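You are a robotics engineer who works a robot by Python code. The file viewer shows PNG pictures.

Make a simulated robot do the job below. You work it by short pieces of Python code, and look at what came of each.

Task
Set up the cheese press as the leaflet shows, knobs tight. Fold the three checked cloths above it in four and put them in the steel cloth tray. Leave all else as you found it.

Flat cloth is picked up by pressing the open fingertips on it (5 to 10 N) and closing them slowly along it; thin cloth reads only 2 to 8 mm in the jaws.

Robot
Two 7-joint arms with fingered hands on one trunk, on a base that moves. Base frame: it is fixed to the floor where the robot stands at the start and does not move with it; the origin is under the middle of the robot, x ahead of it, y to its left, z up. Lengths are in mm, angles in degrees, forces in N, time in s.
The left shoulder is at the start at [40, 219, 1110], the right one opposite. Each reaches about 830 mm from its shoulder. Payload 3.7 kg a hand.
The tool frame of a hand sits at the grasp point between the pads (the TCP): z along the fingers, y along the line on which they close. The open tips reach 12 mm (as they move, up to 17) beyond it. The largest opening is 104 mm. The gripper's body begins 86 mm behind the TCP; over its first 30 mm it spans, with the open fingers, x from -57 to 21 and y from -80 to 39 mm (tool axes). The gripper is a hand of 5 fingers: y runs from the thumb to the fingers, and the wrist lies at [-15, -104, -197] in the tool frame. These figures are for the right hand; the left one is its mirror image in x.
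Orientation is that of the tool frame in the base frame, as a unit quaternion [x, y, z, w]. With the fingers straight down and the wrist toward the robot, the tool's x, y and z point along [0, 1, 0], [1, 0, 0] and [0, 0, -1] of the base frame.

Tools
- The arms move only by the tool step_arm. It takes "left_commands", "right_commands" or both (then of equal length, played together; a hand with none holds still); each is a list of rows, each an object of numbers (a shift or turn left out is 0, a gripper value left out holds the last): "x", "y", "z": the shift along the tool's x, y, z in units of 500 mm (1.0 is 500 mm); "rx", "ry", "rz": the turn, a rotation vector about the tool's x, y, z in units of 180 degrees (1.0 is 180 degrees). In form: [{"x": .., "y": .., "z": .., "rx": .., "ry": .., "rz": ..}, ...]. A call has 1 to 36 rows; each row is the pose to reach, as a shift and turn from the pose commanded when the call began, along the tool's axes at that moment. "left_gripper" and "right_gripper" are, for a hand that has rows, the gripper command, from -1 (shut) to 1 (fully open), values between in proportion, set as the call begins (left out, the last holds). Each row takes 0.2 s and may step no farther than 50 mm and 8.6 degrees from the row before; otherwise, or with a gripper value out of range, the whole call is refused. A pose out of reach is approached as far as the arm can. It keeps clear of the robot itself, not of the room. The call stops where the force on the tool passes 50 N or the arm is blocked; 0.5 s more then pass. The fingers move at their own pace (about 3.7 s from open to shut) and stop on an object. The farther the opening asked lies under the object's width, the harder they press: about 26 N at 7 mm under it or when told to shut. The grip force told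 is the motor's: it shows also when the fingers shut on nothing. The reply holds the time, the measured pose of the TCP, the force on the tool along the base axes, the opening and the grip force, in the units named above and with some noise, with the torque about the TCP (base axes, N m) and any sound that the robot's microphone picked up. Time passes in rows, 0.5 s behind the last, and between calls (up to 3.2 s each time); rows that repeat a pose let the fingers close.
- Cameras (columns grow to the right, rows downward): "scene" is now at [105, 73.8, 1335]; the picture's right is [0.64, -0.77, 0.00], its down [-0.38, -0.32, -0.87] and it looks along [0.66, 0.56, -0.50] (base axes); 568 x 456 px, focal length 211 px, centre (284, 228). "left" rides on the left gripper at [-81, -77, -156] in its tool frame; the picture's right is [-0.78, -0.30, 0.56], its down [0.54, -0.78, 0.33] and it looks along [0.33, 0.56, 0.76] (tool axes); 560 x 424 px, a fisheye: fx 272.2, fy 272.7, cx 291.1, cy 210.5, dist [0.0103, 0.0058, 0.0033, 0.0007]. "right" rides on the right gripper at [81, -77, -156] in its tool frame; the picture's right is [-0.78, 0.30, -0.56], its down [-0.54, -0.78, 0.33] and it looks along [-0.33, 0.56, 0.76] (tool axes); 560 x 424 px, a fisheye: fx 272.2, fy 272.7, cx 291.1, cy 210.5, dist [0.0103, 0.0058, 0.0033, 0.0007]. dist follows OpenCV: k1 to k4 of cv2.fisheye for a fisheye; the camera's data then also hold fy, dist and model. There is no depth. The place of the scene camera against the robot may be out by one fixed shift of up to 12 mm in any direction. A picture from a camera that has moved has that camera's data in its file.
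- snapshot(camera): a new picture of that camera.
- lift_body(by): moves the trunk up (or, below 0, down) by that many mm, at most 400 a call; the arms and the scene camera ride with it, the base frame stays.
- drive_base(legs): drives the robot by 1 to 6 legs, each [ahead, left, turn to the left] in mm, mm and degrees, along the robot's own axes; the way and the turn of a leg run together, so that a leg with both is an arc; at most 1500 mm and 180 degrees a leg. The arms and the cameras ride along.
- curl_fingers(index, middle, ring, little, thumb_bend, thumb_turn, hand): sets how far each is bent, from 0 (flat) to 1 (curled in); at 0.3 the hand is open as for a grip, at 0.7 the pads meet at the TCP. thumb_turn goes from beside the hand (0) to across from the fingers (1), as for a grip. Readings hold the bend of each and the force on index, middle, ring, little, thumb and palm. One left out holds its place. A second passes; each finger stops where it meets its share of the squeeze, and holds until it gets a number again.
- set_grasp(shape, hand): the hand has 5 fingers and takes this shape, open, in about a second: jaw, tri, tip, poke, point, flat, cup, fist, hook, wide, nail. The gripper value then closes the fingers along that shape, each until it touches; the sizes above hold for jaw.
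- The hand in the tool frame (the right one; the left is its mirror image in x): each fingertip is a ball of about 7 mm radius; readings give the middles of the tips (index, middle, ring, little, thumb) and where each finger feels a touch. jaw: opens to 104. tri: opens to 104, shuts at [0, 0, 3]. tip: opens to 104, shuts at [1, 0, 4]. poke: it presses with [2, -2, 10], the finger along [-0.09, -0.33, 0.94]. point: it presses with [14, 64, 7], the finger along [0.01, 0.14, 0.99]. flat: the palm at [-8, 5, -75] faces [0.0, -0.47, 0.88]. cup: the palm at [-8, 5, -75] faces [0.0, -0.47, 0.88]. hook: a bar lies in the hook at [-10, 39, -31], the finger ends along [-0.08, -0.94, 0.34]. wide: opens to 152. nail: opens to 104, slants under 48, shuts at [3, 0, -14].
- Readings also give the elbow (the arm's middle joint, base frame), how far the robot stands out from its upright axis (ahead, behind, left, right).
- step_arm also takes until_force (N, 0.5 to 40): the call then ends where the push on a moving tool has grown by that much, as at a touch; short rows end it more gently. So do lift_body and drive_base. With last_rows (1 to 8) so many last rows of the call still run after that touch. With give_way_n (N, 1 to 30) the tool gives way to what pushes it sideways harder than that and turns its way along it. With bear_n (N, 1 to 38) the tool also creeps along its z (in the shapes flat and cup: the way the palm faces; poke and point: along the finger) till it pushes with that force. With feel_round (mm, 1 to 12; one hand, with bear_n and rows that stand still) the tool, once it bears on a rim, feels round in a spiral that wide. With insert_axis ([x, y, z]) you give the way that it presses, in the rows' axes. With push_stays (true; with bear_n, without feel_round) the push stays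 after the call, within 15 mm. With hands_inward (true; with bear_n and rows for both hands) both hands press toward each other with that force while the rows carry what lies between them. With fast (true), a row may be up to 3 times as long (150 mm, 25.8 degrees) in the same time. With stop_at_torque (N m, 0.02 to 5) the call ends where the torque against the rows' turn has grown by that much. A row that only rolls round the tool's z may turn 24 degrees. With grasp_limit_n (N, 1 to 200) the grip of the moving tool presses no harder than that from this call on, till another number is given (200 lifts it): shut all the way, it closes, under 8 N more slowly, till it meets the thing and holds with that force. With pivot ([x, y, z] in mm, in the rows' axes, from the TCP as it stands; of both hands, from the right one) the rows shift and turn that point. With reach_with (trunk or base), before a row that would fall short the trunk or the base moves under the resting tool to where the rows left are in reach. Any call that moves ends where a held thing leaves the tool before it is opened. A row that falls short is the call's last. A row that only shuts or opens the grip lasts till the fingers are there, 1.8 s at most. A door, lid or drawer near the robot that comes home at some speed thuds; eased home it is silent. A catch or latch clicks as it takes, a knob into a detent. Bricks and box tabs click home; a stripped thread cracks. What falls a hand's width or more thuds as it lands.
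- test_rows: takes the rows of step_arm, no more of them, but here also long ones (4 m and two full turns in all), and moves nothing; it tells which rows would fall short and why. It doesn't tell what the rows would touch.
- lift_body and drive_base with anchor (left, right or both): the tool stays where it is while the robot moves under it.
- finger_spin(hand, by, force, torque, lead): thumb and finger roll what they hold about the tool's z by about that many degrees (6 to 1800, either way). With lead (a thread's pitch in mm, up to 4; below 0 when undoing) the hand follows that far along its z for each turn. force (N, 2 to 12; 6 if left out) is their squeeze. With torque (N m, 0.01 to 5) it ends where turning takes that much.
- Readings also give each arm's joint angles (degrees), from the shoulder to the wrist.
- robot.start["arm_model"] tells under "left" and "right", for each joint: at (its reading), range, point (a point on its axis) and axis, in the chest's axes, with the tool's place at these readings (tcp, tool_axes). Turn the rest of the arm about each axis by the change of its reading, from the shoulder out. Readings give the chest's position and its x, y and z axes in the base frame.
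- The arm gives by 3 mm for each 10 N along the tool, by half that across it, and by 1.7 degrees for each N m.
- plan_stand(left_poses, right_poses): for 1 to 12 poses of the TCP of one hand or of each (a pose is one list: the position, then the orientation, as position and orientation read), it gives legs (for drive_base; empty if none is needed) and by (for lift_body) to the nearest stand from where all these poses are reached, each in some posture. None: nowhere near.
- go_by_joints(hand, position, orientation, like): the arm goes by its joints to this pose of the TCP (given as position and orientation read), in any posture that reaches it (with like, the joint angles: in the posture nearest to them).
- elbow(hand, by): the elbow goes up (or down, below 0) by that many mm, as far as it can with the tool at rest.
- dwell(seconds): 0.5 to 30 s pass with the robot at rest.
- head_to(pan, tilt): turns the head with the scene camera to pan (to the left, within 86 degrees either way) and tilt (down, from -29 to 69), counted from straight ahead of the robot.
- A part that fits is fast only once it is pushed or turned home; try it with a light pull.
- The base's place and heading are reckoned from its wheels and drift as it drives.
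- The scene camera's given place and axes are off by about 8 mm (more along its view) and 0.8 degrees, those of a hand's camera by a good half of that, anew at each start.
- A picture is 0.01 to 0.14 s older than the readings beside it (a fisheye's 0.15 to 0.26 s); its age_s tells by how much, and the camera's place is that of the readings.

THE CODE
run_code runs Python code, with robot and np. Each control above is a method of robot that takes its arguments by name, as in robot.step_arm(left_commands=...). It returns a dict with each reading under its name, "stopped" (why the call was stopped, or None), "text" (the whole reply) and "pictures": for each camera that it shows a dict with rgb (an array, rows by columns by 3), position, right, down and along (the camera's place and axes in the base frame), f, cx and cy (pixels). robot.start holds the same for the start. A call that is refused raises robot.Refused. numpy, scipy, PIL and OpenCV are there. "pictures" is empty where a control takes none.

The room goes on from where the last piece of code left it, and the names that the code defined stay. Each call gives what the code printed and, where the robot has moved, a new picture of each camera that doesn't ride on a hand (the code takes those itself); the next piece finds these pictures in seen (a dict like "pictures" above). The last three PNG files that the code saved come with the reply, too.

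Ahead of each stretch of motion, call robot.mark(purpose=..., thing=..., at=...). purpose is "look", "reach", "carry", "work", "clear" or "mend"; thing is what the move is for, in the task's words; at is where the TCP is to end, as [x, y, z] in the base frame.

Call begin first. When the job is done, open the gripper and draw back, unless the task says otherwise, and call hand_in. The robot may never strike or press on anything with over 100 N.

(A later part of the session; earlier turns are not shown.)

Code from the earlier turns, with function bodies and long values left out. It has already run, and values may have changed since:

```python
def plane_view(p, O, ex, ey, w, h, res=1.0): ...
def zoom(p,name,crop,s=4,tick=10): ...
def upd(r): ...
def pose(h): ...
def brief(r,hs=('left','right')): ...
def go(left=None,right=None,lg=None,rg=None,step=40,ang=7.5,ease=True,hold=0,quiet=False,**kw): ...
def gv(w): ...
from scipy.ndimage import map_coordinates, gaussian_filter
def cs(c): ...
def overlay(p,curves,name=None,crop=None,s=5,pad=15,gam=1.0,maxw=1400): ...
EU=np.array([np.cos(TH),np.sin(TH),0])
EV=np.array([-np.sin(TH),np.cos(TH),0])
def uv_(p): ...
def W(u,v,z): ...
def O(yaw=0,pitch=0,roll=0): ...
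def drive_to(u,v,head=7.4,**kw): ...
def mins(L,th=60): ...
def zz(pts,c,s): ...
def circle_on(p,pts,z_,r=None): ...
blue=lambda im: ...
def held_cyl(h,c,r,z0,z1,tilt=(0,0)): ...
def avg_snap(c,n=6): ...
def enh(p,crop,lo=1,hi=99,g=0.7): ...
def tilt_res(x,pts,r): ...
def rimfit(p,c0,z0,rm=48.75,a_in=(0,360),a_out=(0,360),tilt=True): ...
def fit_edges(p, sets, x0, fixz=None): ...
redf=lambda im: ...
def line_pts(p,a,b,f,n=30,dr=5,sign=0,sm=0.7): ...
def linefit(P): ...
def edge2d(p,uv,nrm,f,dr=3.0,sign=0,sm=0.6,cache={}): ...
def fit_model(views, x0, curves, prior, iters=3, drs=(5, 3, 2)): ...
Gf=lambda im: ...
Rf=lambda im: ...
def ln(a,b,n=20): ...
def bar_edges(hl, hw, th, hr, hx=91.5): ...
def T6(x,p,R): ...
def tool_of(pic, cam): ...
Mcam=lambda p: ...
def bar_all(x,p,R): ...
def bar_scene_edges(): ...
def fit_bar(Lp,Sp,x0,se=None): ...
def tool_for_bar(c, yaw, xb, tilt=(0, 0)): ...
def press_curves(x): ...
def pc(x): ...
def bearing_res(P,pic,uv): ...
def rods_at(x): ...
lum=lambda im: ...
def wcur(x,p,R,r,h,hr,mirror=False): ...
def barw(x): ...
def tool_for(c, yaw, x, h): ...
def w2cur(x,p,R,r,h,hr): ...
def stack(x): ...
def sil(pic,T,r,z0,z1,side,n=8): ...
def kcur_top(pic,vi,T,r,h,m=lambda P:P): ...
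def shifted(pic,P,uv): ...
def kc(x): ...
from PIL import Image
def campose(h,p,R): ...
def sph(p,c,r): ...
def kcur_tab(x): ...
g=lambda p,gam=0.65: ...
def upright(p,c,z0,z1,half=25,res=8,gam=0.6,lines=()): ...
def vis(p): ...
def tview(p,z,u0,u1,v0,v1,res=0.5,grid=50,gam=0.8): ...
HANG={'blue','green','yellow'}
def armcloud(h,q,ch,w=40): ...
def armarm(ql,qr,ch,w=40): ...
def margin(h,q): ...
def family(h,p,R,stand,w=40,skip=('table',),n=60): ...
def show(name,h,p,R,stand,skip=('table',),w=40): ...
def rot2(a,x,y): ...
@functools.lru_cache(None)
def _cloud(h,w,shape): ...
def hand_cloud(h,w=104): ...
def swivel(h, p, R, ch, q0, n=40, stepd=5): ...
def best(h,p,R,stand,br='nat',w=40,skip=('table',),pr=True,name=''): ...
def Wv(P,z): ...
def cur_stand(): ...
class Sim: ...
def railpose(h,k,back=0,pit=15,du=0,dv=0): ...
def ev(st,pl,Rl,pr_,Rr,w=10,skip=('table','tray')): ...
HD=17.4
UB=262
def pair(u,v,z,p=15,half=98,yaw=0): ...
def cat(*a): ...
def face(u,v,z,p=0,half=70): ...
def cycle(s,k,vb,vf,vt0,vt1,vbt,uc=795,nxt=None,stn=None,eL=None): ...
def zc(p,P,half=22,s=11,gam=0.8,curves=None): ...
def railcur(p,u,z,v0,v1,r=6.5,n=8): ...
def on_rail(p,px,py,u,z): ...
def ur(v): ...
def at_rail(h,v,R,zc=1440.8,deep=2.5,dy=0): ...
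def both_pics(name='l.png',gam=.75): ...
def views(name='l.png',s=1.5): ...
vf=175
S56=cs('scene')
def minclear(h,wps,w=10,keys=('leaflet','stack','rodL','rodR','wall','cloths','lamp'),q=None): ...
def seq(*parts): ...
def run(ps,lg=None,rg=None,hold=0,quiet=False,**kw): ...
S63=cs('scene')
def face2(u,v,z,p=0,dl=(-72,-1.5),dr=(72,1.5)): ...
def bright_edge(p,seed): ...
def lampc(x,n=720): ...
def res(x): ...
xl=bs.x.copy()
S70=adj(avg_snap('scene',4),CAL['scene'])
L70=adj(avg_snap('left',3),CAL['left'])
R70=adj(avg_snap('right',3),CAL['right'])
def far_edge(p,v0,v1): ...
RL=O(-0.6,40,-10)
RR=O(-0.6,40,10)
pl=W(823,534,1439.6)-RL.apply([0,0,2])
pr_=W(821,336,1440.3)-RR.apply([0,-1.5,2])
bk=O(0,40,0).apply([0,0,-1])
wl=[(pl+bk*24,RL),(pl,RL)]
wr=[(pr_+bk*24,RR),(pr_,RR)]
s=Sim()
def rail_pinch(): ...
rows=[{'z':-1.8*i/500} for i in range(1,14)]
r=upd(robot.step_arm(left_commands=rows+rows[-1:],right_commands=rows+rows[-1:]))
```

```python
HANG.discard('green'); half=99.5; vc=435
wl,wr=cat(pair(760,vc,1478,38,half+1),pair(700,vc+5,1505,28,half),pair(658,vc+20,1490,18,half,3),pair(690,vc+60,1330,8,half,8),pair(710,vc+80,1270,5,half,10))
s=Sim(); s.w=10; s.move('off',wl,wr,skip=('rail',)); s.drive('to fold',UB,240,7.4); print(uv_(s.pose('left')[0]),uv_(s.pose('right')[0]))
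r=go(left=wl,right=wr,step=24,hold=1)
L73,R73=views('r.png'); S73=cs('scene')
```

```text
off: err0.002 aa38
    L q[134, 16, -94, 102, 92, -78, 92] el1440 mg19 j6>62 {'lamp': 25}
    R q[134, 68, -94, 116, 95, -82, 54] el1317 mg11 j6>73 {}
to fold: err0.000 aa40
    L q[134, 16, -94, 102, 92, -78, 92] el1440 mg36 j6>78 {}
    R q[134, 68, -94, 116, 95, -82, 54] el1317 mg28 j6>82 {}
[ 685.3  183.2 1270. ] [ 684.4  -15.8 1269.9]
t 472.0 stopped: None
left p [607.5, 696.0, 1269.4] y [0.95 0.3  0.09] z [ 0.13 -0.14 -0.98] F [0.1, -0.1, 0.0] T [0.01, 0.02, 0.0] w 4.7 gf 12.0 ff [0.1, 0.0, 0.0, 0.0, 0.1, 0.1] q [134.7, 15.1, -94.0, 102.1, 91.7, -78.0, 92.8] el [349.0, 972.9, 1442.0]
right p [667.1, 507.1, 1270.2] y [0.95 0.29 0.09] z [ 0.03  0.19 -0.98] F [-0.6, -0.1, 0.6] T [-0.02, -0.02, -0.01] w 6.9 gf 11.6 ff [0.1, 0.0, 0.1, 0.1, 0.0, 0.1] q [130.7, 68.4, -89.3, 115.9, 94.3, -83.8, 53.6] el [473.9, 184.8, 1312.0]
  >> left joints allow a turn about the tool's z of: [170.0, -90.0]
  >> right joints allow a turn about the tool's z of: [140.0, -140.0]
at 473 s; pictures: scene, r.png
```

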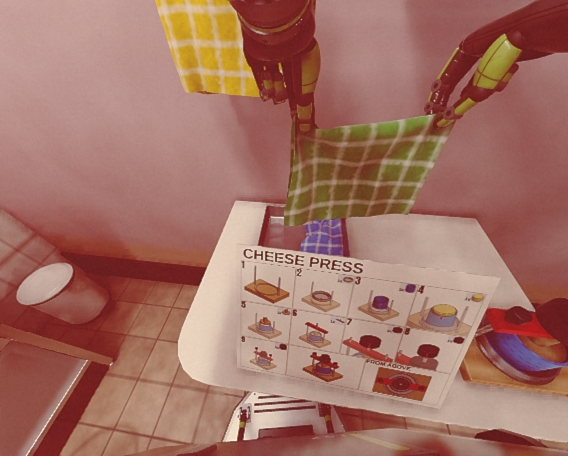

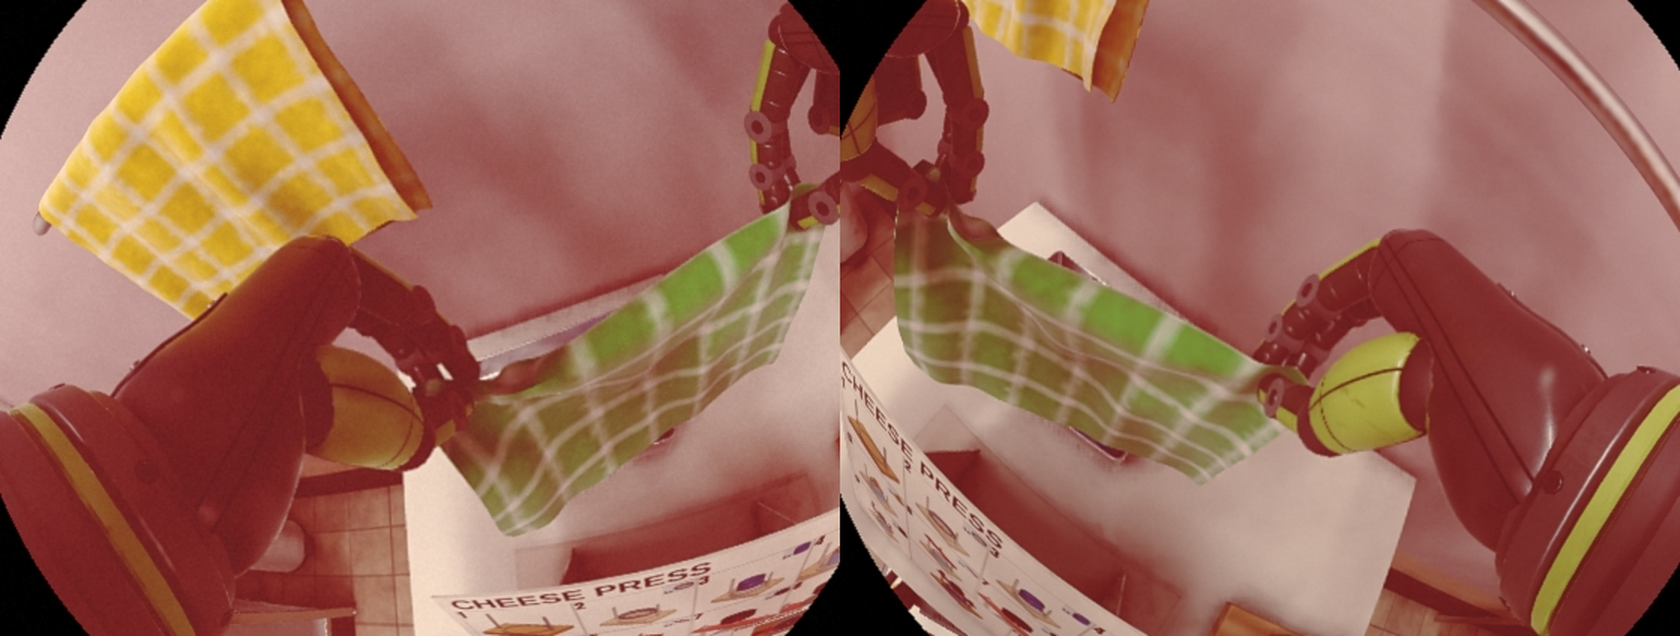

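```python
r=drive_to(UB,240,7.4); print(cur_stand())
wl,wr=cat(pair(688,150,1170,2,half),pair(688,vf,1065,0,half))
s=Sim(); s.w=10; s.move('down',wl,wr)
s.move('lay',*cat(pair(704,vf,1020,0,half),pair(792,vf,935,0,half),pair(862,vf,868,0,half)),skip=('table',))
r=go(left=wl,right=wr,step=26,hold=1)
L74,R74=views(); S74=cs('scene'); print(far_edge(S74,40,240))
```

```text
drive [ -34.1 -359.1  -10.3] None (array([260.7, 236.8]), 6.9)
(np.float64(263.8), np.float64(233.3), np.float64(7.019126375597179), np.float64(1223.4))
down: err0.001 aa39
    L q[117, 33, -111, 127, 64, -67, 107] el1343 mg17 j6>67 {}
    R q[109, 57, -104, 132, 64, -68, 85] el1279 mg12 j6>68 {}
lay: err0.002 aa40
    L q[89, 18, -122, 79, 51, -39, 94] el1210 mg17 j6>39 {'leaflet': 32}
    R q[84, 35, -112, 83, 52, -37, 76] el1188 mg12 j6>37 {}
t 480.4 stopped: None
left p [647.3, 360.5, 1065.4] y [0.99 0.13 0.  ] z [ 0.03 -0.17 -0.99] F [-0.1, -0.4, -0.4] T [0.04, -0.04, 0.02] w 4.7 gf 12.3 ff [0.1, 0.0, 0.1, 0.0, 0.1, 0.0] q [117.1, 31.5, -111.1, 127.0, 64.4, -67.4, 107.2] el [474.9, 669.8, 1344.0]
right p [674.2, 163.5, 1064.5] y [0.99 0.13 0.  ] z [-0.02  0.18 -0.98] F [-0.3, 0.2, 0.6] T [-0.05, 0.01, -0.01] w 6.8 gf 12.4 ff [0.0, 0.1, 0.0, 0.0, 0.0, 0.0] q [108.2, 58.8, -102.8, 132.5, 63.6, -67.8, 83.5] el [500.0, -181.8, 1274.9]
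  >> left joints allow a turn about the tool's z of: [50.0, -130.0]
  >> right joints allow a turn about the tool's z of: [130.0, -230.0]
[np.float64(987.5), np.float64(986.5), np.float64(985.5)]
at 481 s; pictures: scene, l.png
```

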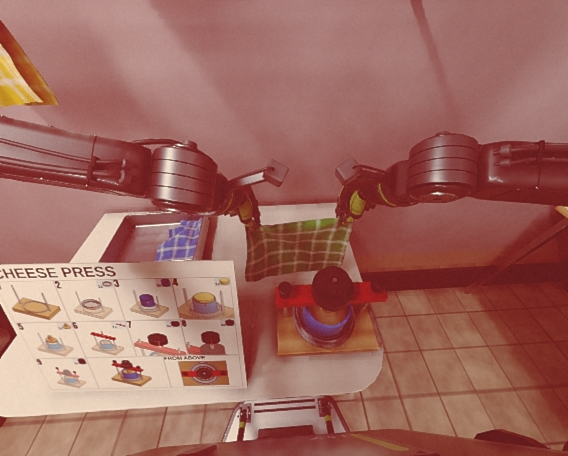

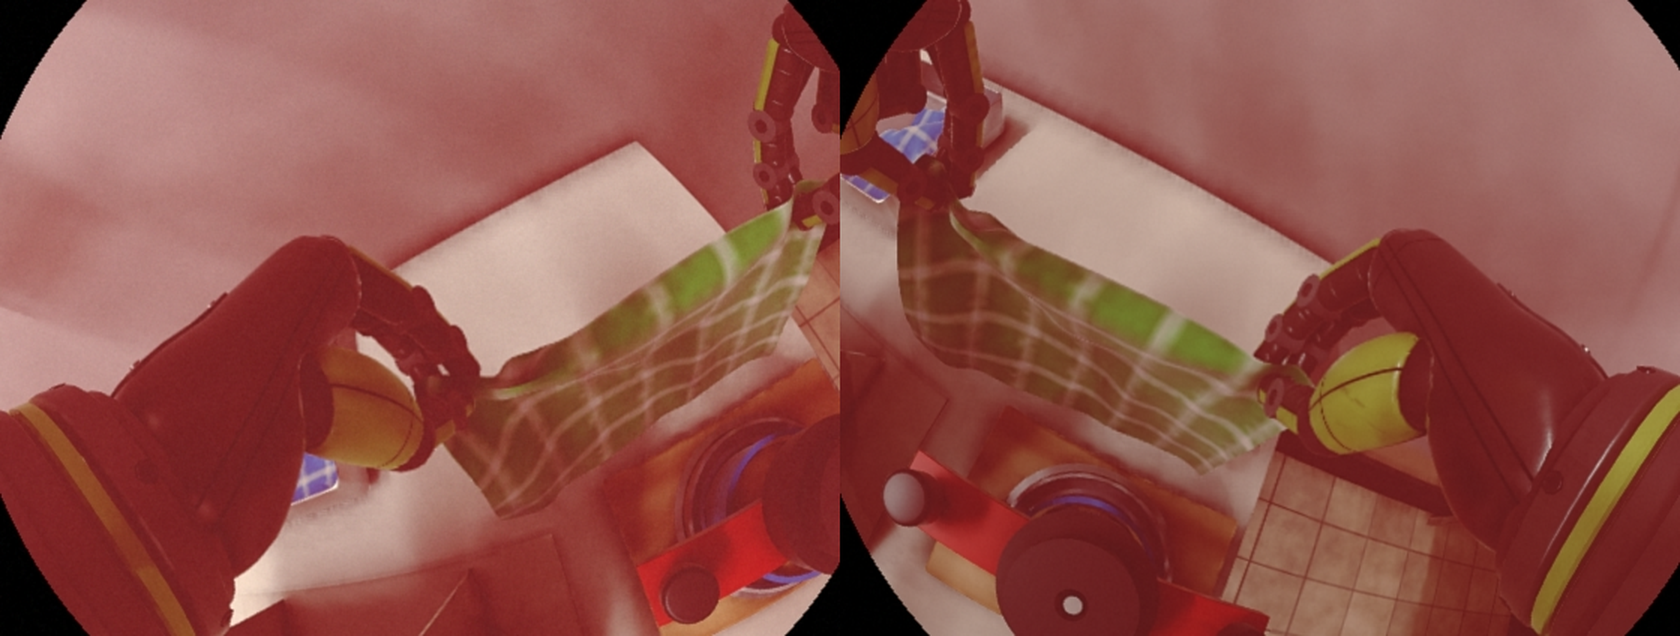

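```python
wl,wr=cat(pair(706,vf,1020,0,half),pair(794,vf,935,0,half),pair(865,vf,868,0,half))
robot.mark(purpose='work',thing='green checked cloth',at=wr[-1][0].tolist())
r=go(left=wl,right=wr,step=16,hold=1)
L75,R75=views(); S75=cs('scene')
ims=[tview(p,847,640,990,0,350,0.65) for p in (L75,R75,S75)]
Image.fromarray(np.hstack(ims)).save('s.png')
uc=797
for YL,YR in ((-75,72),(-85,82)):
    s=Sim(); s.w=48; s.move('to hover',*cat(pair(885,vf,866,0,half),pair(890,vf,888,0,half),([(W(uc+55,vf+80,925),O(-25,0,-5))],[(W(uc+85,vf-75,925),O(25,0,5))]),face(uc,vf,915,0,74)),skip=('table',)); s.elbow('left',1255); s.move('pinch',*face(uc,vf,853,0,74),skip=('table',))
```

```text
t 484.7 stopped: None
left p [822.5, 383.2, 867.0] y [ 0.99  0.13 -0.  ] z [ 0.02 -0.18 -0.98] F [-0.1, -0.5, -0.2] T [0.06, -0.02, 0.04] w 4.7 gf 11.8 ff [0.0, 0.0, 0.0, 0.1, 0.1, 0.0] q [89.1, 17.4, -121.0, 78.0, 51.7, -39.7, 93.3] el [537.9, 606.0, 1208.9]
right p [846.8, 184.5, 867.7] y [ 0.99  0.13 -0.  ] z [-0.02  0.17 -0.99] F [-0.2, -0.1, 0.5] T [-0.01, 0.01, 0.01] w 6.8 gf 12.2 ff [0.0, 0.0, 0.0, 0.0, 0.0, 0.0] q [83.9, 36.2, -111.4, 83.1, 52.0, -37.6, 74.8] el [580.0, -83.1, 1188.0]
  >> left joints allow a turn about the tool's z of: [30.0, -80.0]
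  >> right joints allow a turn about the tool's z of: [100.0, -20.0]
to hover: err0.001 aa36
    L q[95, 17, -117, 92, 96, -27, -3] el1240 mg24 j6>25 {'leaflet': 37}
    R q[80, 20, -93, 54, 114, -52, -49] el1168 mg35 j6>34 {'wall': 43}
  elbow left 1240->1252
pinch: err0.001 aa36
    L q[90, 13, -124, 87, 96, -19, -5] el1213 mg23 j6>19 {'leaflet': 40, 'rodL': 30, 'bar': 26}
    R q[73, 16, -92, 46, 114, -49, -57] el1133 mg39 j6>49 {}
to hover: err0.002 aa37
    L q[89, 18, -110, 88, 106, -35, -25] el1212 mg24 j6>25 {'leaflet': 37}
    R q[79, 15, -90, 44, 118, -61, -64] el1163 mg35 j6>34 {'wall': 43}
  elbow left 1212->1254
pinch: err0.002 aa44
    L q[89, 12, -123, 82, 120, -23, -37] el1210 mg24 j6>23 {'leaflet': 42, 'bar': 37}
    R q[73, 11, -89, 34, 118, -59, -73] el1130 mg32 j6>59 {}
at 485 s; pictures: scene, l.png, s.png
```

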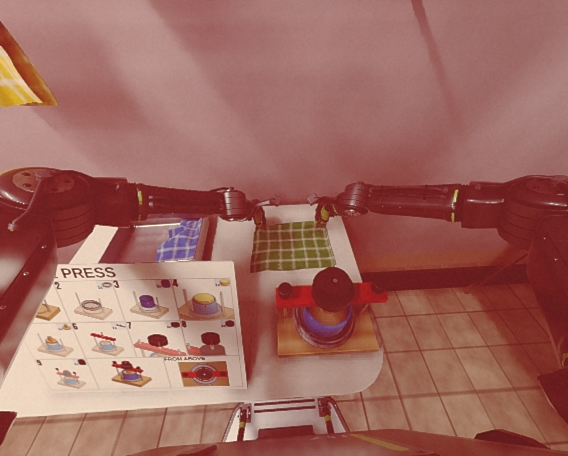

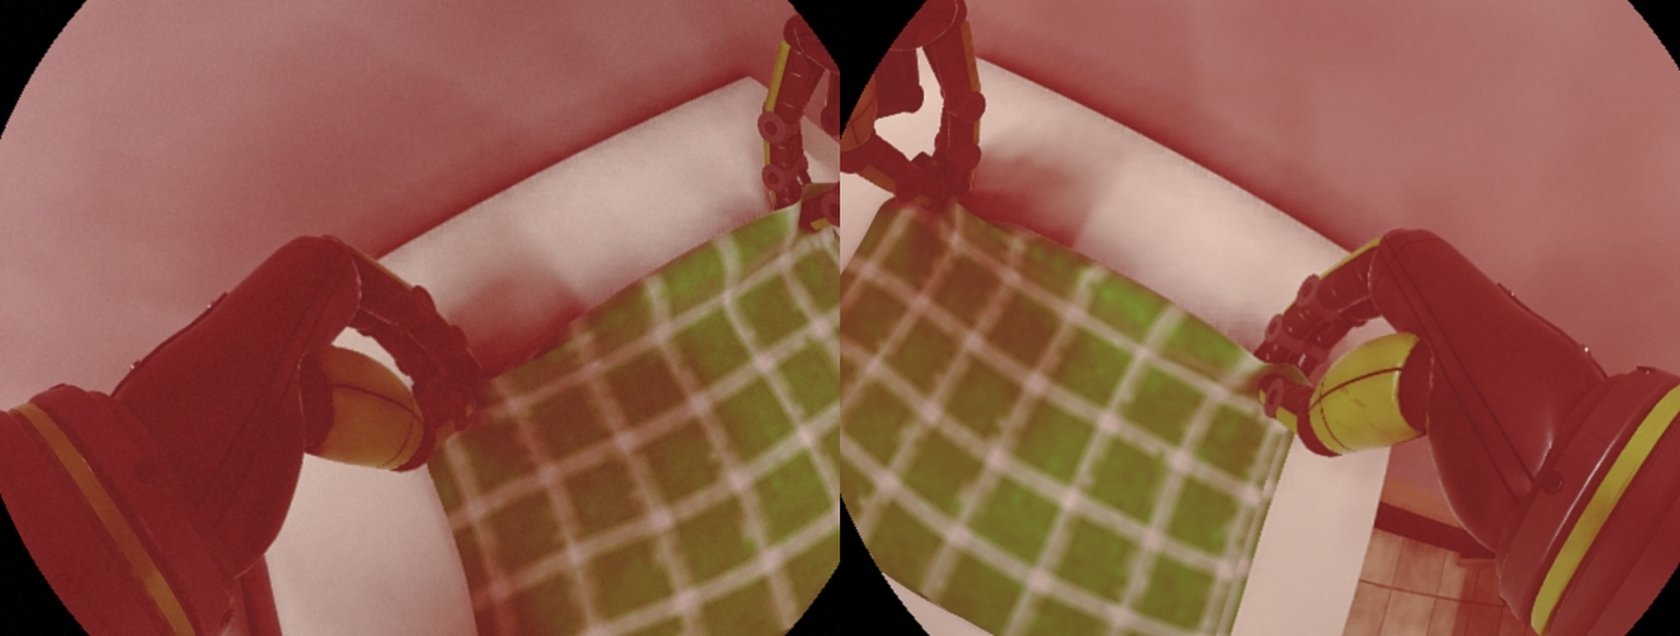

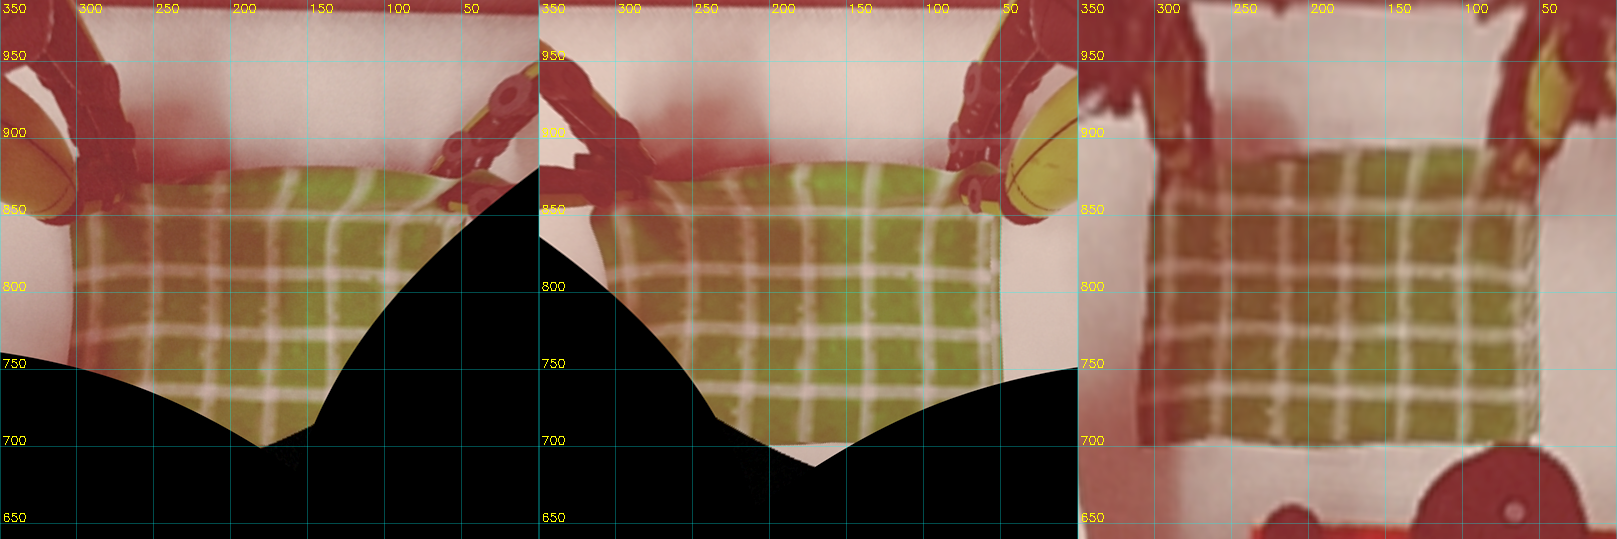

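```python
YL,YR=-85,82; uc=798
ps=seq((*pair(885,vf,866,0,half),dict(n=6,ease=False)),
       (*cat(pair(890,vf,888,0,half),([(W(uc+55,vf+80,925),O(-25,0,-5))],[(W(uc+85,vf-75,925),O(25,0,5))]),face(uc,vf,915,0,74)),dict(step=25,ang=7.5)))
robot.mark(purpose='reach',thing='green checked cloth',at=face(uc,vf,853)[1][0][0].tolist())
r=run(ps,lg=gv(48),rg=gv(48),hold=1)
L76,R76=views(); S76=cs('scene')
ims=[tview(p,845,640,990,0,350,0.65) for p in (L76,R76,S76)]
Image.fromarray(np.hstack(ims)).save('s.png')
print(minclear('left',face(uc,vf,853,0,74)[0],56))
```

```text
t 490.0 stopped: None
left p [694.4, 266.4, 915.2] y [ 0.21 -0.98 -0.  ] z [-0. -0. -1.] F [0.2, -0.3, -0.4] T [0.01, 0.04, -0.03] w 47.5 gf 0.1 ff [0.1, 0.0, 0.0, 0.0, 0.0, 0.0] q [88.7, 18.0, -108.7, 87.2, 105.3, -35.8, -25.0] el [537.0, 608.0, 1211.0]
right p [842.1, 285.3, 915.2] y [0.02 1.   0.  ] z [-0.  0. -1.] F [-0.2, 0.4, 0.6] T [-0.08, -0.04, 0.0] w 47.9 gf 0.0 ff [0.1, 0.1, 0.0, 0.0, 0.1, 0.0] q [78.2, 15.7, -87.6, 44.1, 116.2, -61.4, -64.5] el [605.9, 26.9, 1162.1]
  >> left joints allow a turn about the tool's z of: [90.0, -10.0]
  >> right joints allow a turn about the tool's z of: [40.0, -10.0]
{'leaflet': 3, 'stack': 80, 'rodL': 46, 'rodR': 167, 'wall': 199, 'cloths': 134, 'lamp': 341}
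at 490 s; pictures: scene, l.png, s.png
```

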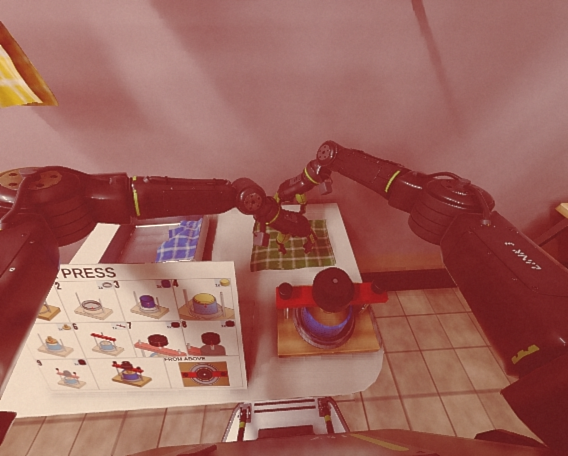

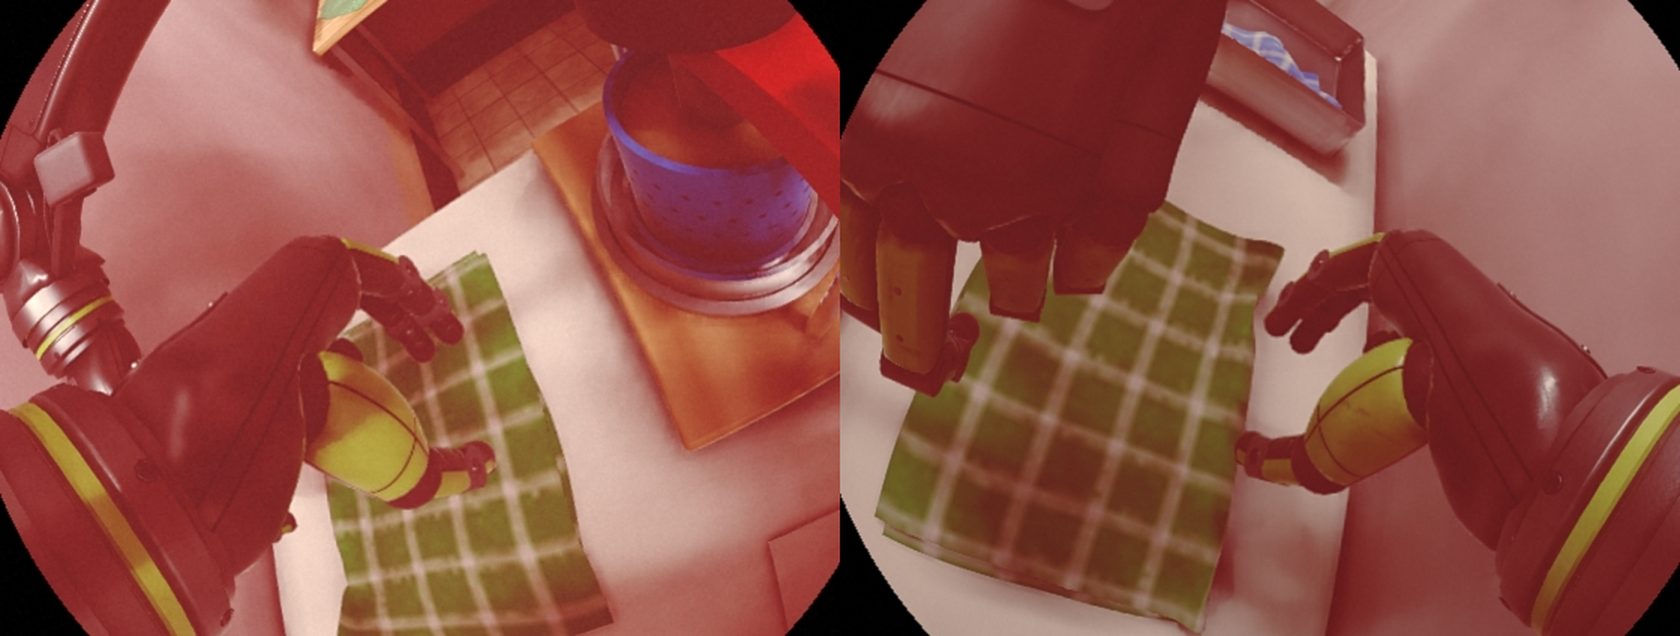

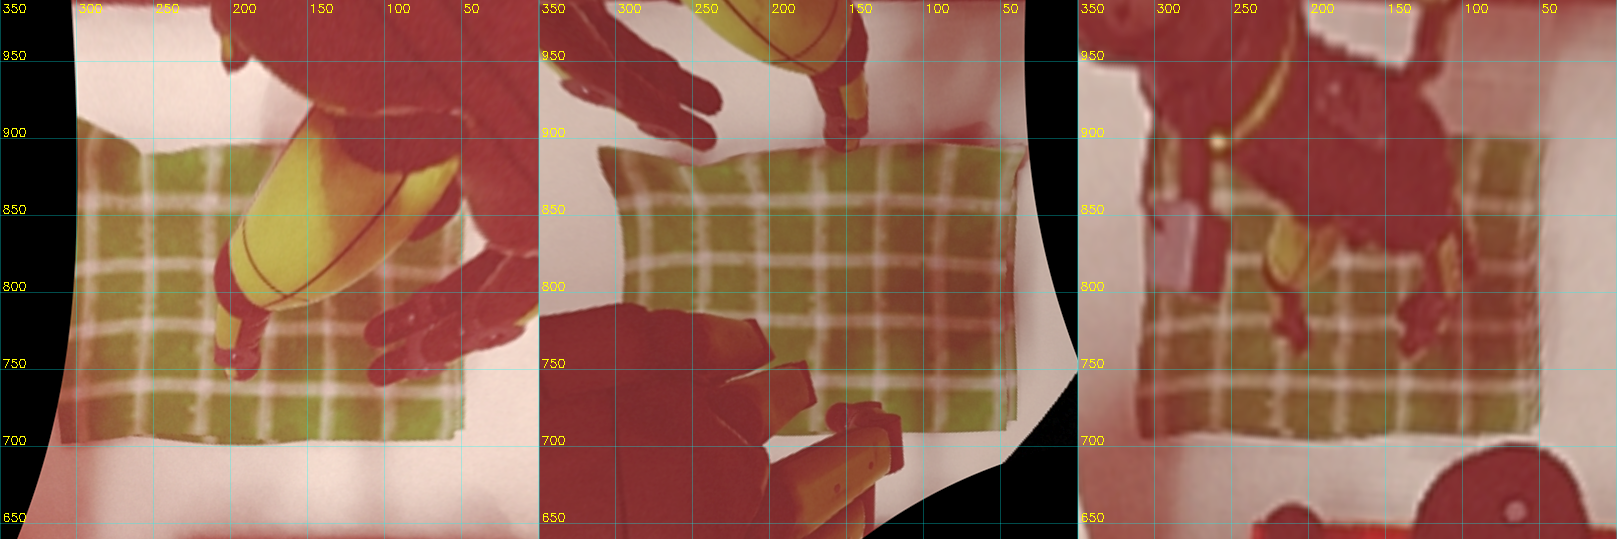

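```python
r=upd(robot.elbow(hand='left',by=45)); print(r['left_elbow'],r['left_joint angles'])
wl=[(W(722,184,860),O(YL,-1.2))]; wr=[(W(876,176,859),O(YR,-1.0))]
m=minclear('left',[(W(722,184,850),O(YL))],48); print(m,minclear('right',wr,48))
assert m['leaflet']>25
r=go(left=wl,right=wr,step=16,quiet=True)
r=upd(robot.step_arm(left_commands=[{'z':0}]*5,right_commands=[{'z':0}]*5,bear_n=7)); brief(r,('left','right'))
L77,R77=views('r.png')
r=upd(robot.step_arm(left_commands=[{'z':0}]*5,right_commands=[{'z':0}]*5,left_gripper=-1,right_gripper=-1,bear_n=6,grasp_limit_n=14)); brief(r,('left','right'))
print(r['left_fingertips'],r['right_fingertips'])
L78,R78=views()
ims=[tview(p,845,640,990,0,350,0.65) for p in (L78,R78,cs('scene'))]
Image.fromarray(np.hstack(ims)).save('s.png')
```

```text
[542.8, 588.9, 1253.1] [97.4, 14.1, -121.3, 87.2, 121.1, -26.9, -32.2]
{'leaflet': 38, 'stack': 81, 'rodL': 47, 'rodR': 169, 'wall': 200, 'cloths': 130, 'lamp': 303} {'leaflet': 253, 'stack': 68, 'rodL': 177, 'rodR': 51, 'wall': 47, 'cloths': 472, 'lamp': 573}
t 494.1 stopped: None
left p [692.9, 275.4, 851.7] y [ 0.21 -0.98 -0.01] z [-0.    0.01 -1.  ] F [-0.1, 0.6, 7.1] T [-0.22, 0.01, -0.01] w 46.8 gf 0.0 ff [0.1, 0.1, 0.0, 0.0, 0.1, 0.1] q [89.3, 13.0, -123.0, 82.1, 118.5, -23.9, -35.9] el [545.9, 584.0, 1210.0]
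right p [847.4, 288.2, 851.8] y [ 0.01  1.   -0.02] z [ 0.01 -0.02 -1.  ] F [0.2, 0.2, 5.2] T [0.02, 0.01, 0.02] w 48.2 gf 0.1 ff [0.1, 0.0, 0.0, 0.1, 0.0, 0.1] q [72.2, 7.2, -85.0, 27.4, 115.0, -61.7, -75.4] el [599.0, 72.9, 1129.0]
  >> left joints allow a turn about the tool's z of: [80.0, -10.0]
  >> right joints allow a turn about the tool's z of: [30.0, 0.0]
t 498.0 stopped: None
left p [693.7, 275.4, 852.3] y [ 0.22 -0.98 -0.02] z [ 0.    0.02 -1.  ] F [0.9, -0.5, 5.4] T [0.05, 0.0, -0.01] w 0.0 gf 14.3 ff [0.0, 0.0, 0.0, 0.0, 0.0, 0.0] q [89.4, 12.9, -123.0, 82.0, 118.1, -24.1, -35.5] el [546.0, 583.0, 1210.1]
right p [846.8, 289.4, 851.7] y [ 0.01  1.   -0.02] z [ 0.   -0.02 -1.  ] F [-2.1, 0.2, 6.7] T [-0.09, -0.03, -0.02] w 0.0 gf 14.5 ff [0.0, 0.1, 0.1, 0.1, 0.0, 0.1] q [72.3, 6.8, -84.9, 26.9, 114.7, -61.9, -75.3] el [598.0, 74.9, 1130.1]
  >> left joints allow a turn about the tool's z of: [80.0, -10.0]
  >> right joints allow a turn about the tool's z of: [30.0, 0.0]
[[-9.1, 3.0, 4.7], [6.9, 3.6, 4.2], [24.9, -5.2, -65.6], [36.9, -4.7, -70.6], [1.6, -11.5, 4.1]] [[8.3, 0.6, 2.9], [-12.1, 0.6, 3.5], [-24.7, -5.2, -64.1], [-36.5, -5.9, -70.6], [-0.5, -13.1, 3.8]]
at 498 s; pictures: scene, r.png, l.png, s.png
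```

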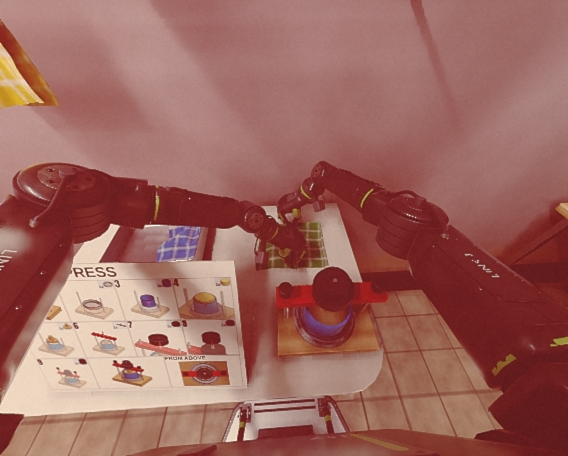

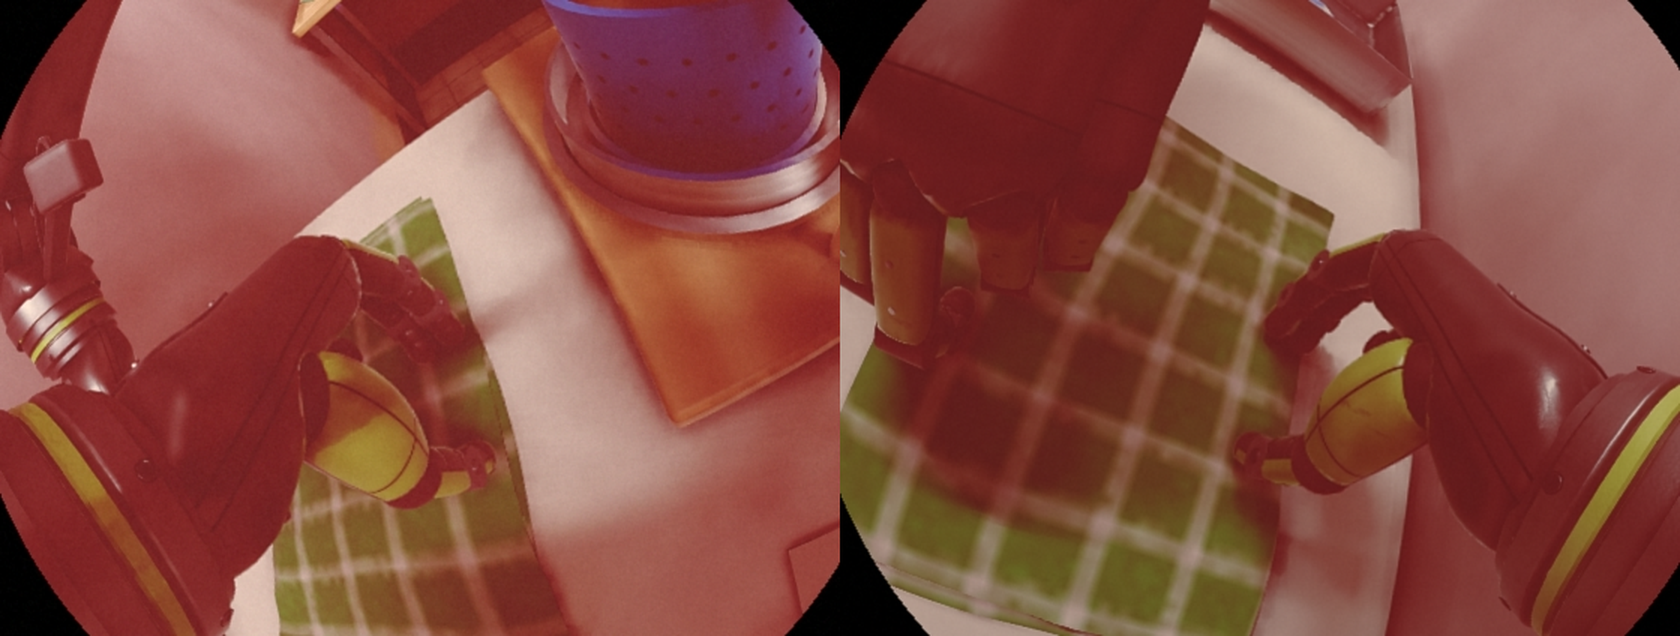

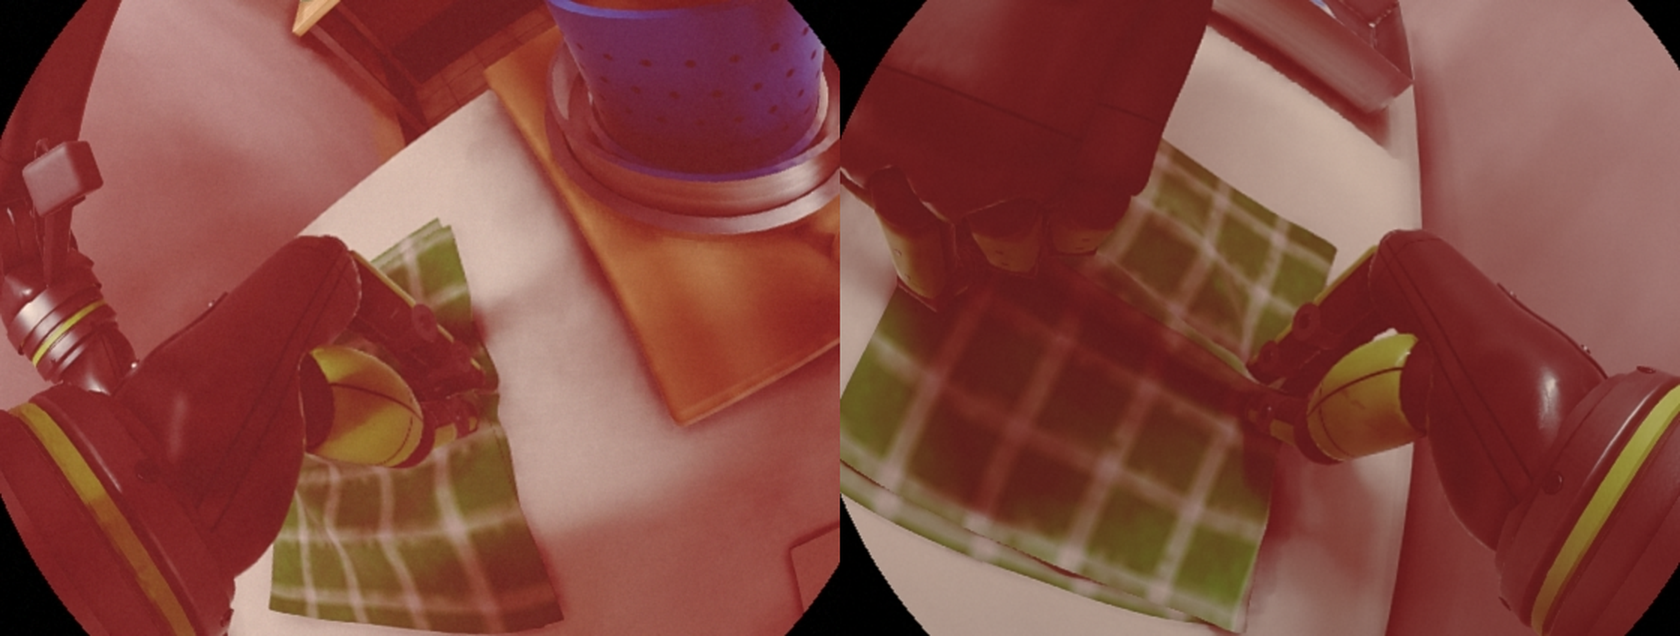

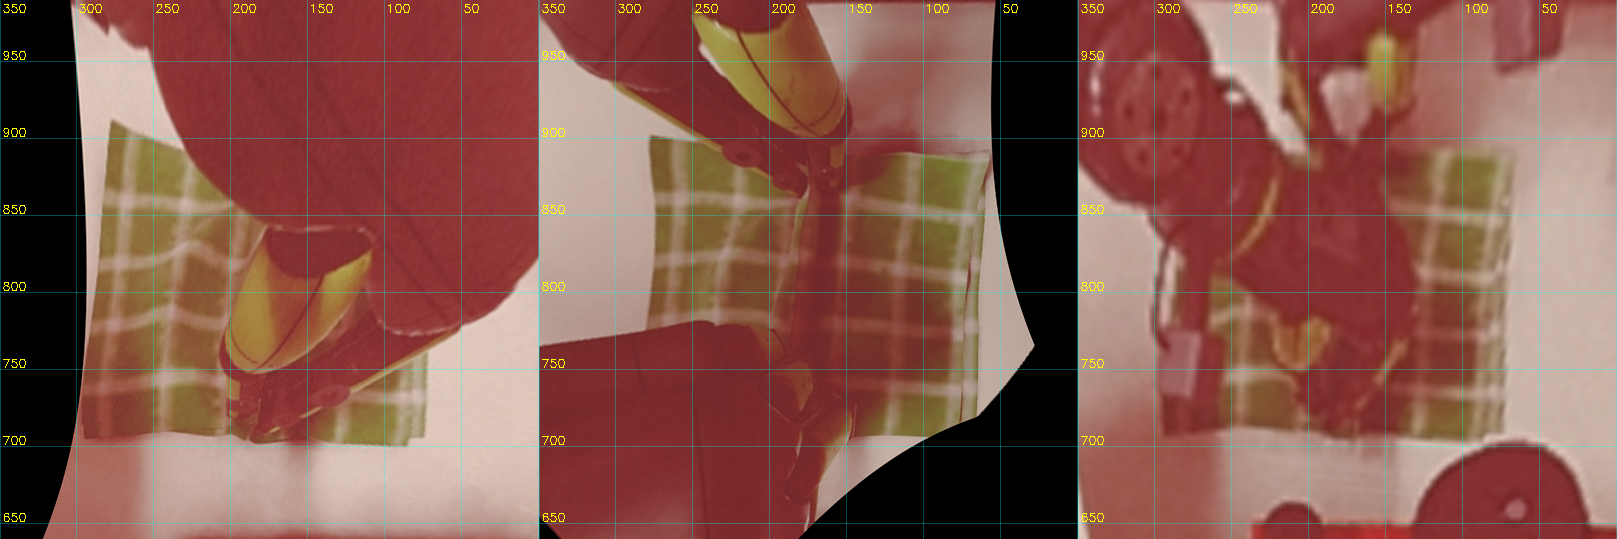

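```python
robot.mark(purpose='carry',thing='green checked cloth',at=W(890,625,882).tolist())
pl,Rl=pose('left'); pr_,Rr=pose('right')
def face3(u,v,z,pl_=0,pr=0,yr=None,dl=(-77.5,-4),dr=(77.5,2)): return ([(W(u+dl[0],v+dl[1],z),O(YL,pl_))],[(W(u+dr[0],v+dr[1],z),O(yr or YR,pr))])
wl,wr=cat(([(pl+[0,0,18],Rl)],[(pr_+[0,0,18],Rr)]),face3(800,180,940,0,3),face3(806,180,1035,4,13,80))
s=Sim(); s.w=10; s.move('lift',wl,wr,skip=('table',))
r=go(left=wl,right=wr,step=14,hold=2)
L79,R79=views(); S79=cs('scene'); zoom(S79,'s.png',(230,150,370,290),8)
for e in (0,25,40):
  for st in ((UB-2,600,HD),(UB-2,620,21)):
    print('====',e,st); s=Sim(); s.w=10
    if e: s.elbow('right',s.el('right')[2]+e)
    s.drive('to tray',*st); s.move('over',*face3(813,738,1020,4,13,78),skip=('table',)); s.move('in',*cat(face3(813,738,972,3,8,78),face3(813,690,926,0,4,78),face3(813,622,884,0,0,78)),skip=('table',))
```

```text
lift: err0.002 aa43
    L q[106, 21, -112, 91, 127, -36, -32] el1302 mg24 j6>25 {'bar': 41}
    R q[83, 21, -78, 49, 121, -65, -62] el1192 mg27 j6>62 {'wall': 43}
t 502.2 stopped: None
left p [699.0, 268.2, 1031.6] y [ 0.21 -0.97  0.07] z [ 0.01 -0.07 -1.  ] F [1.4, -0.1, -0.6] T [0.0, -0.02, -0.01] w 0.0 gf 14.6 ff [0.0, 0.0, 0.0, 0.0, 0.0, 0.1] q [106.2, 20.3, -112.4, 91.6, 126.2, -35.8, -31.6] el [522.9, 619.1, 1301.0]
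right p [852.3, 292.7, 1031.5] y [0.05 0.97 0.22] z [ 0.01  0.22 -0.97] F [-1.3, 0.0, 0.5] T [-0.08, 0.02, 0.02] w 0.0 gf 13.5 ff [0.0, 0.0, 0.1, 0.0, 0.1, 0.0] q [82.5, 21.8, -76.8, 51.2, 119.9, -64.4, -60.9] el [605.1, -7.1, 1188.9]
  >> left joints allow a turn about the tool's z of: [130.0, -30.0]
  >> right joints allow a turn about the tool's z of: [170.0, -20.0]
==== 0 (260, 600, 17.4)
to tray: err0.000 aa48
    L q[106, 20, -112, 92, 126, -36, -32] el1302 mg35 j6>36 {'cloths': 31}
    R q[82, 22, -77, 51, 120, -64, -61] el1189 mg44 j6>64 {'leaflet': 33, 'wall': 37}
over: err0.001 aa44
    L q[98, 33, -105, 84, 133, -54, -60] el1258 mg31 j6>37 {'cloths': 22}
    R q[83, 11, -82, 46, 113, -50, -45] el1190 mg34 j6>50 {'leaflet': 32, 'wall': 36, 'cloths': 28}
in: err0.002 aa37
    L q[86, 12, -113, 74, 125, -38, -53] el1197 mg32 j6>38 {'cloths': 31, 'tray': 6}
    R q[75, 18, -87, 45, 111, -53, -54] el1143 mg29 j6>51 {'leaflet': -1, 'wall': 32, 'cloths': 37, 'tray': 6}
==== 0 (260, 620, 21)
to tray: err0.000 aa48
    L q[106, 20, -112, 92, 126, -36, -32] el1302 mg35 j6>36 {'cloths': 33}
    R q[82, 22, -77, 51, 120, -64, -61] el1189 mg44 j6>64 {'leaflet': 33, 'wall': 33, 'cloths': 35}
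over: err0.002 aa44
    L q[97, 25, -104, 80, 133, -54, -59] el1255 mg31 j6>38 {'cloths': 22}
    R q[83, 22, -82, 57, 112, -49, -41] el1189 mg45 j6>49 {'leaflet': 32, 'wall': 35, 'cloths': 28}
in: err0.002 aa37
    L q[85, 5, -111, 68, 125, -40, -54] el1190 mg28 j6>40 {'cloths': 31, 'tray': 6}
    R q[74, 28, -87, 54, 110, -51, -51] el1145 mg41 j6>49 {'leaflet': 0, 'wall': 32, 'cloths': 37, 'tray': 6}
==== 25 (260, 600, 17.4)
  elbow right 1189->1212
to tray: err0.000 aa48
    L q[106, 20, -112, 92, 126, -36, -32] el1302 mg35 j6>36 {'cloths': 31}
    R q[88, 22, -90, 51, 132, -60, -64] el1212 mg32 j6>60 {'wall': 37}
over: err0.001 aa44
    L q[98, 33, -105, 84, 133, -54, -60] el1258 mg31 j6>37 {'cloths': 22}
    R q[88, 11, -95, 46, 128, -46, -49] el1212 mg32 j6>46 {'wall': 36, 'cloths': 28}
in: err0.002 aa37
    L q[86, 12, -113, 74, 125, -38, -53] el1197 mg32 j6>38 {'cloths': 31, 'tray': 6}
    R q[80, 18, -100, 45, 124, -48, -57] el1164 mg29 j6>46 {'leaflet': 14, 'wall': 32, 'cloths': 37, 'tray': 6}
==== 25 (260, 620, 21)
  elbow right 1189->1212
to tray: err0.000 aa48
    L q[106, 20, -112, 92, 126, -36, -32] el1302 mg35 j6>36 {'cloths': 33}
    R q[88, 22, -90, 51, 132, -60, -64] el1212 mg32 j6>60 {'wall': 33, 'cloths': 35}
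over: err0.001 aa44
    L q[97, 25, -104, 80, 133, -54, -59] el1255 mg31 j6>38 {'cloths': 22}
    R q[89, 22, -96, 57, 126, -43, -46] el1217 mg32 j6>43 {'wall': 35, 'cloths': 28}
in: err0.002 aa37
    L q[85, 5, -111, 68, 125, -40, -54] el1190 mg28 j6>40 {'cloths': 31, 'tray': 6}
    R q[80, 28, -101, 54, 123, -46, -54] el1170 mg38 j6>43 {'leaflet': 19, 'wall': 32, 'cloths': 37, 'tray': 6}
==== 40 (260, 600, 17.4)
  elbow right 1189->1227
to tray: err0.000 aa48
    L q[106, 20, -112, 92, 126, -36, -32] el1302 mg35 j6>36 {'cloths': 31}
    R q[91, 22, -98, 51, 140, -58, -67] el1227 mg24 j6>58 {'wall': 37}
over: err0.001 aa44
    L q[98, 33, -105, 84, 133, -54, -60] el1258 mg31 j6>37 {'cloths': 22}
    R q[91, 11, -103, 46, 137, -44, -52] el1227 mg24 j6>44 {'wall': 36, 'cloths': 28}
in: err0.002 aa37
    L q[86, 12, -113, 74, 125, -38, -53] el1197 mg32 j6>38 {'cloths': 31, 'tray': 6}
    R q[83, 17, -109, 45, 133, -46, -59] el1177 mg27 j6>44 {'leaflet': 24, 'wall': 32, 'cloths': 36, 'tray': 6}
==== 40 (260, 620, 21)
  elbow right 1189->1227
to tray: err0.000 aa48
    L q[106, 20, -112, 92, 126, -36, -32] el1302 mg35 j6>36 {'cloths': 33}
    R q[91, 22, -98, 51, 140, -58, -67] el1227 mg24 j6>58 {'wall': 33, 'cloths': 35}
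over: err0.001 aa44
    L q[97, 25, -104, 80, 133, -54, -59] el1255 mg31 j6>38 {'cloths': 22}
    R q[93, 21, -105, 57, 136, -40, -49] el1234 mg24 j6>40 {'wall': 35, 'cloths': 28}
in: err0.002 aa37
    L q[85, 5, -111, 68, 125, -40, -54] el1190 mg28 j6>40 {'cloths': 31, 'tray': 6}
    R q[84, 27, -110, 54, 132, -43, -58] el1186 mg28 j6>40 {'leaflet': 31, 'wall': 32, 'cloths': 36, 'tray': 6}
at 503 s; pictures: scene, l.png, s.png
```

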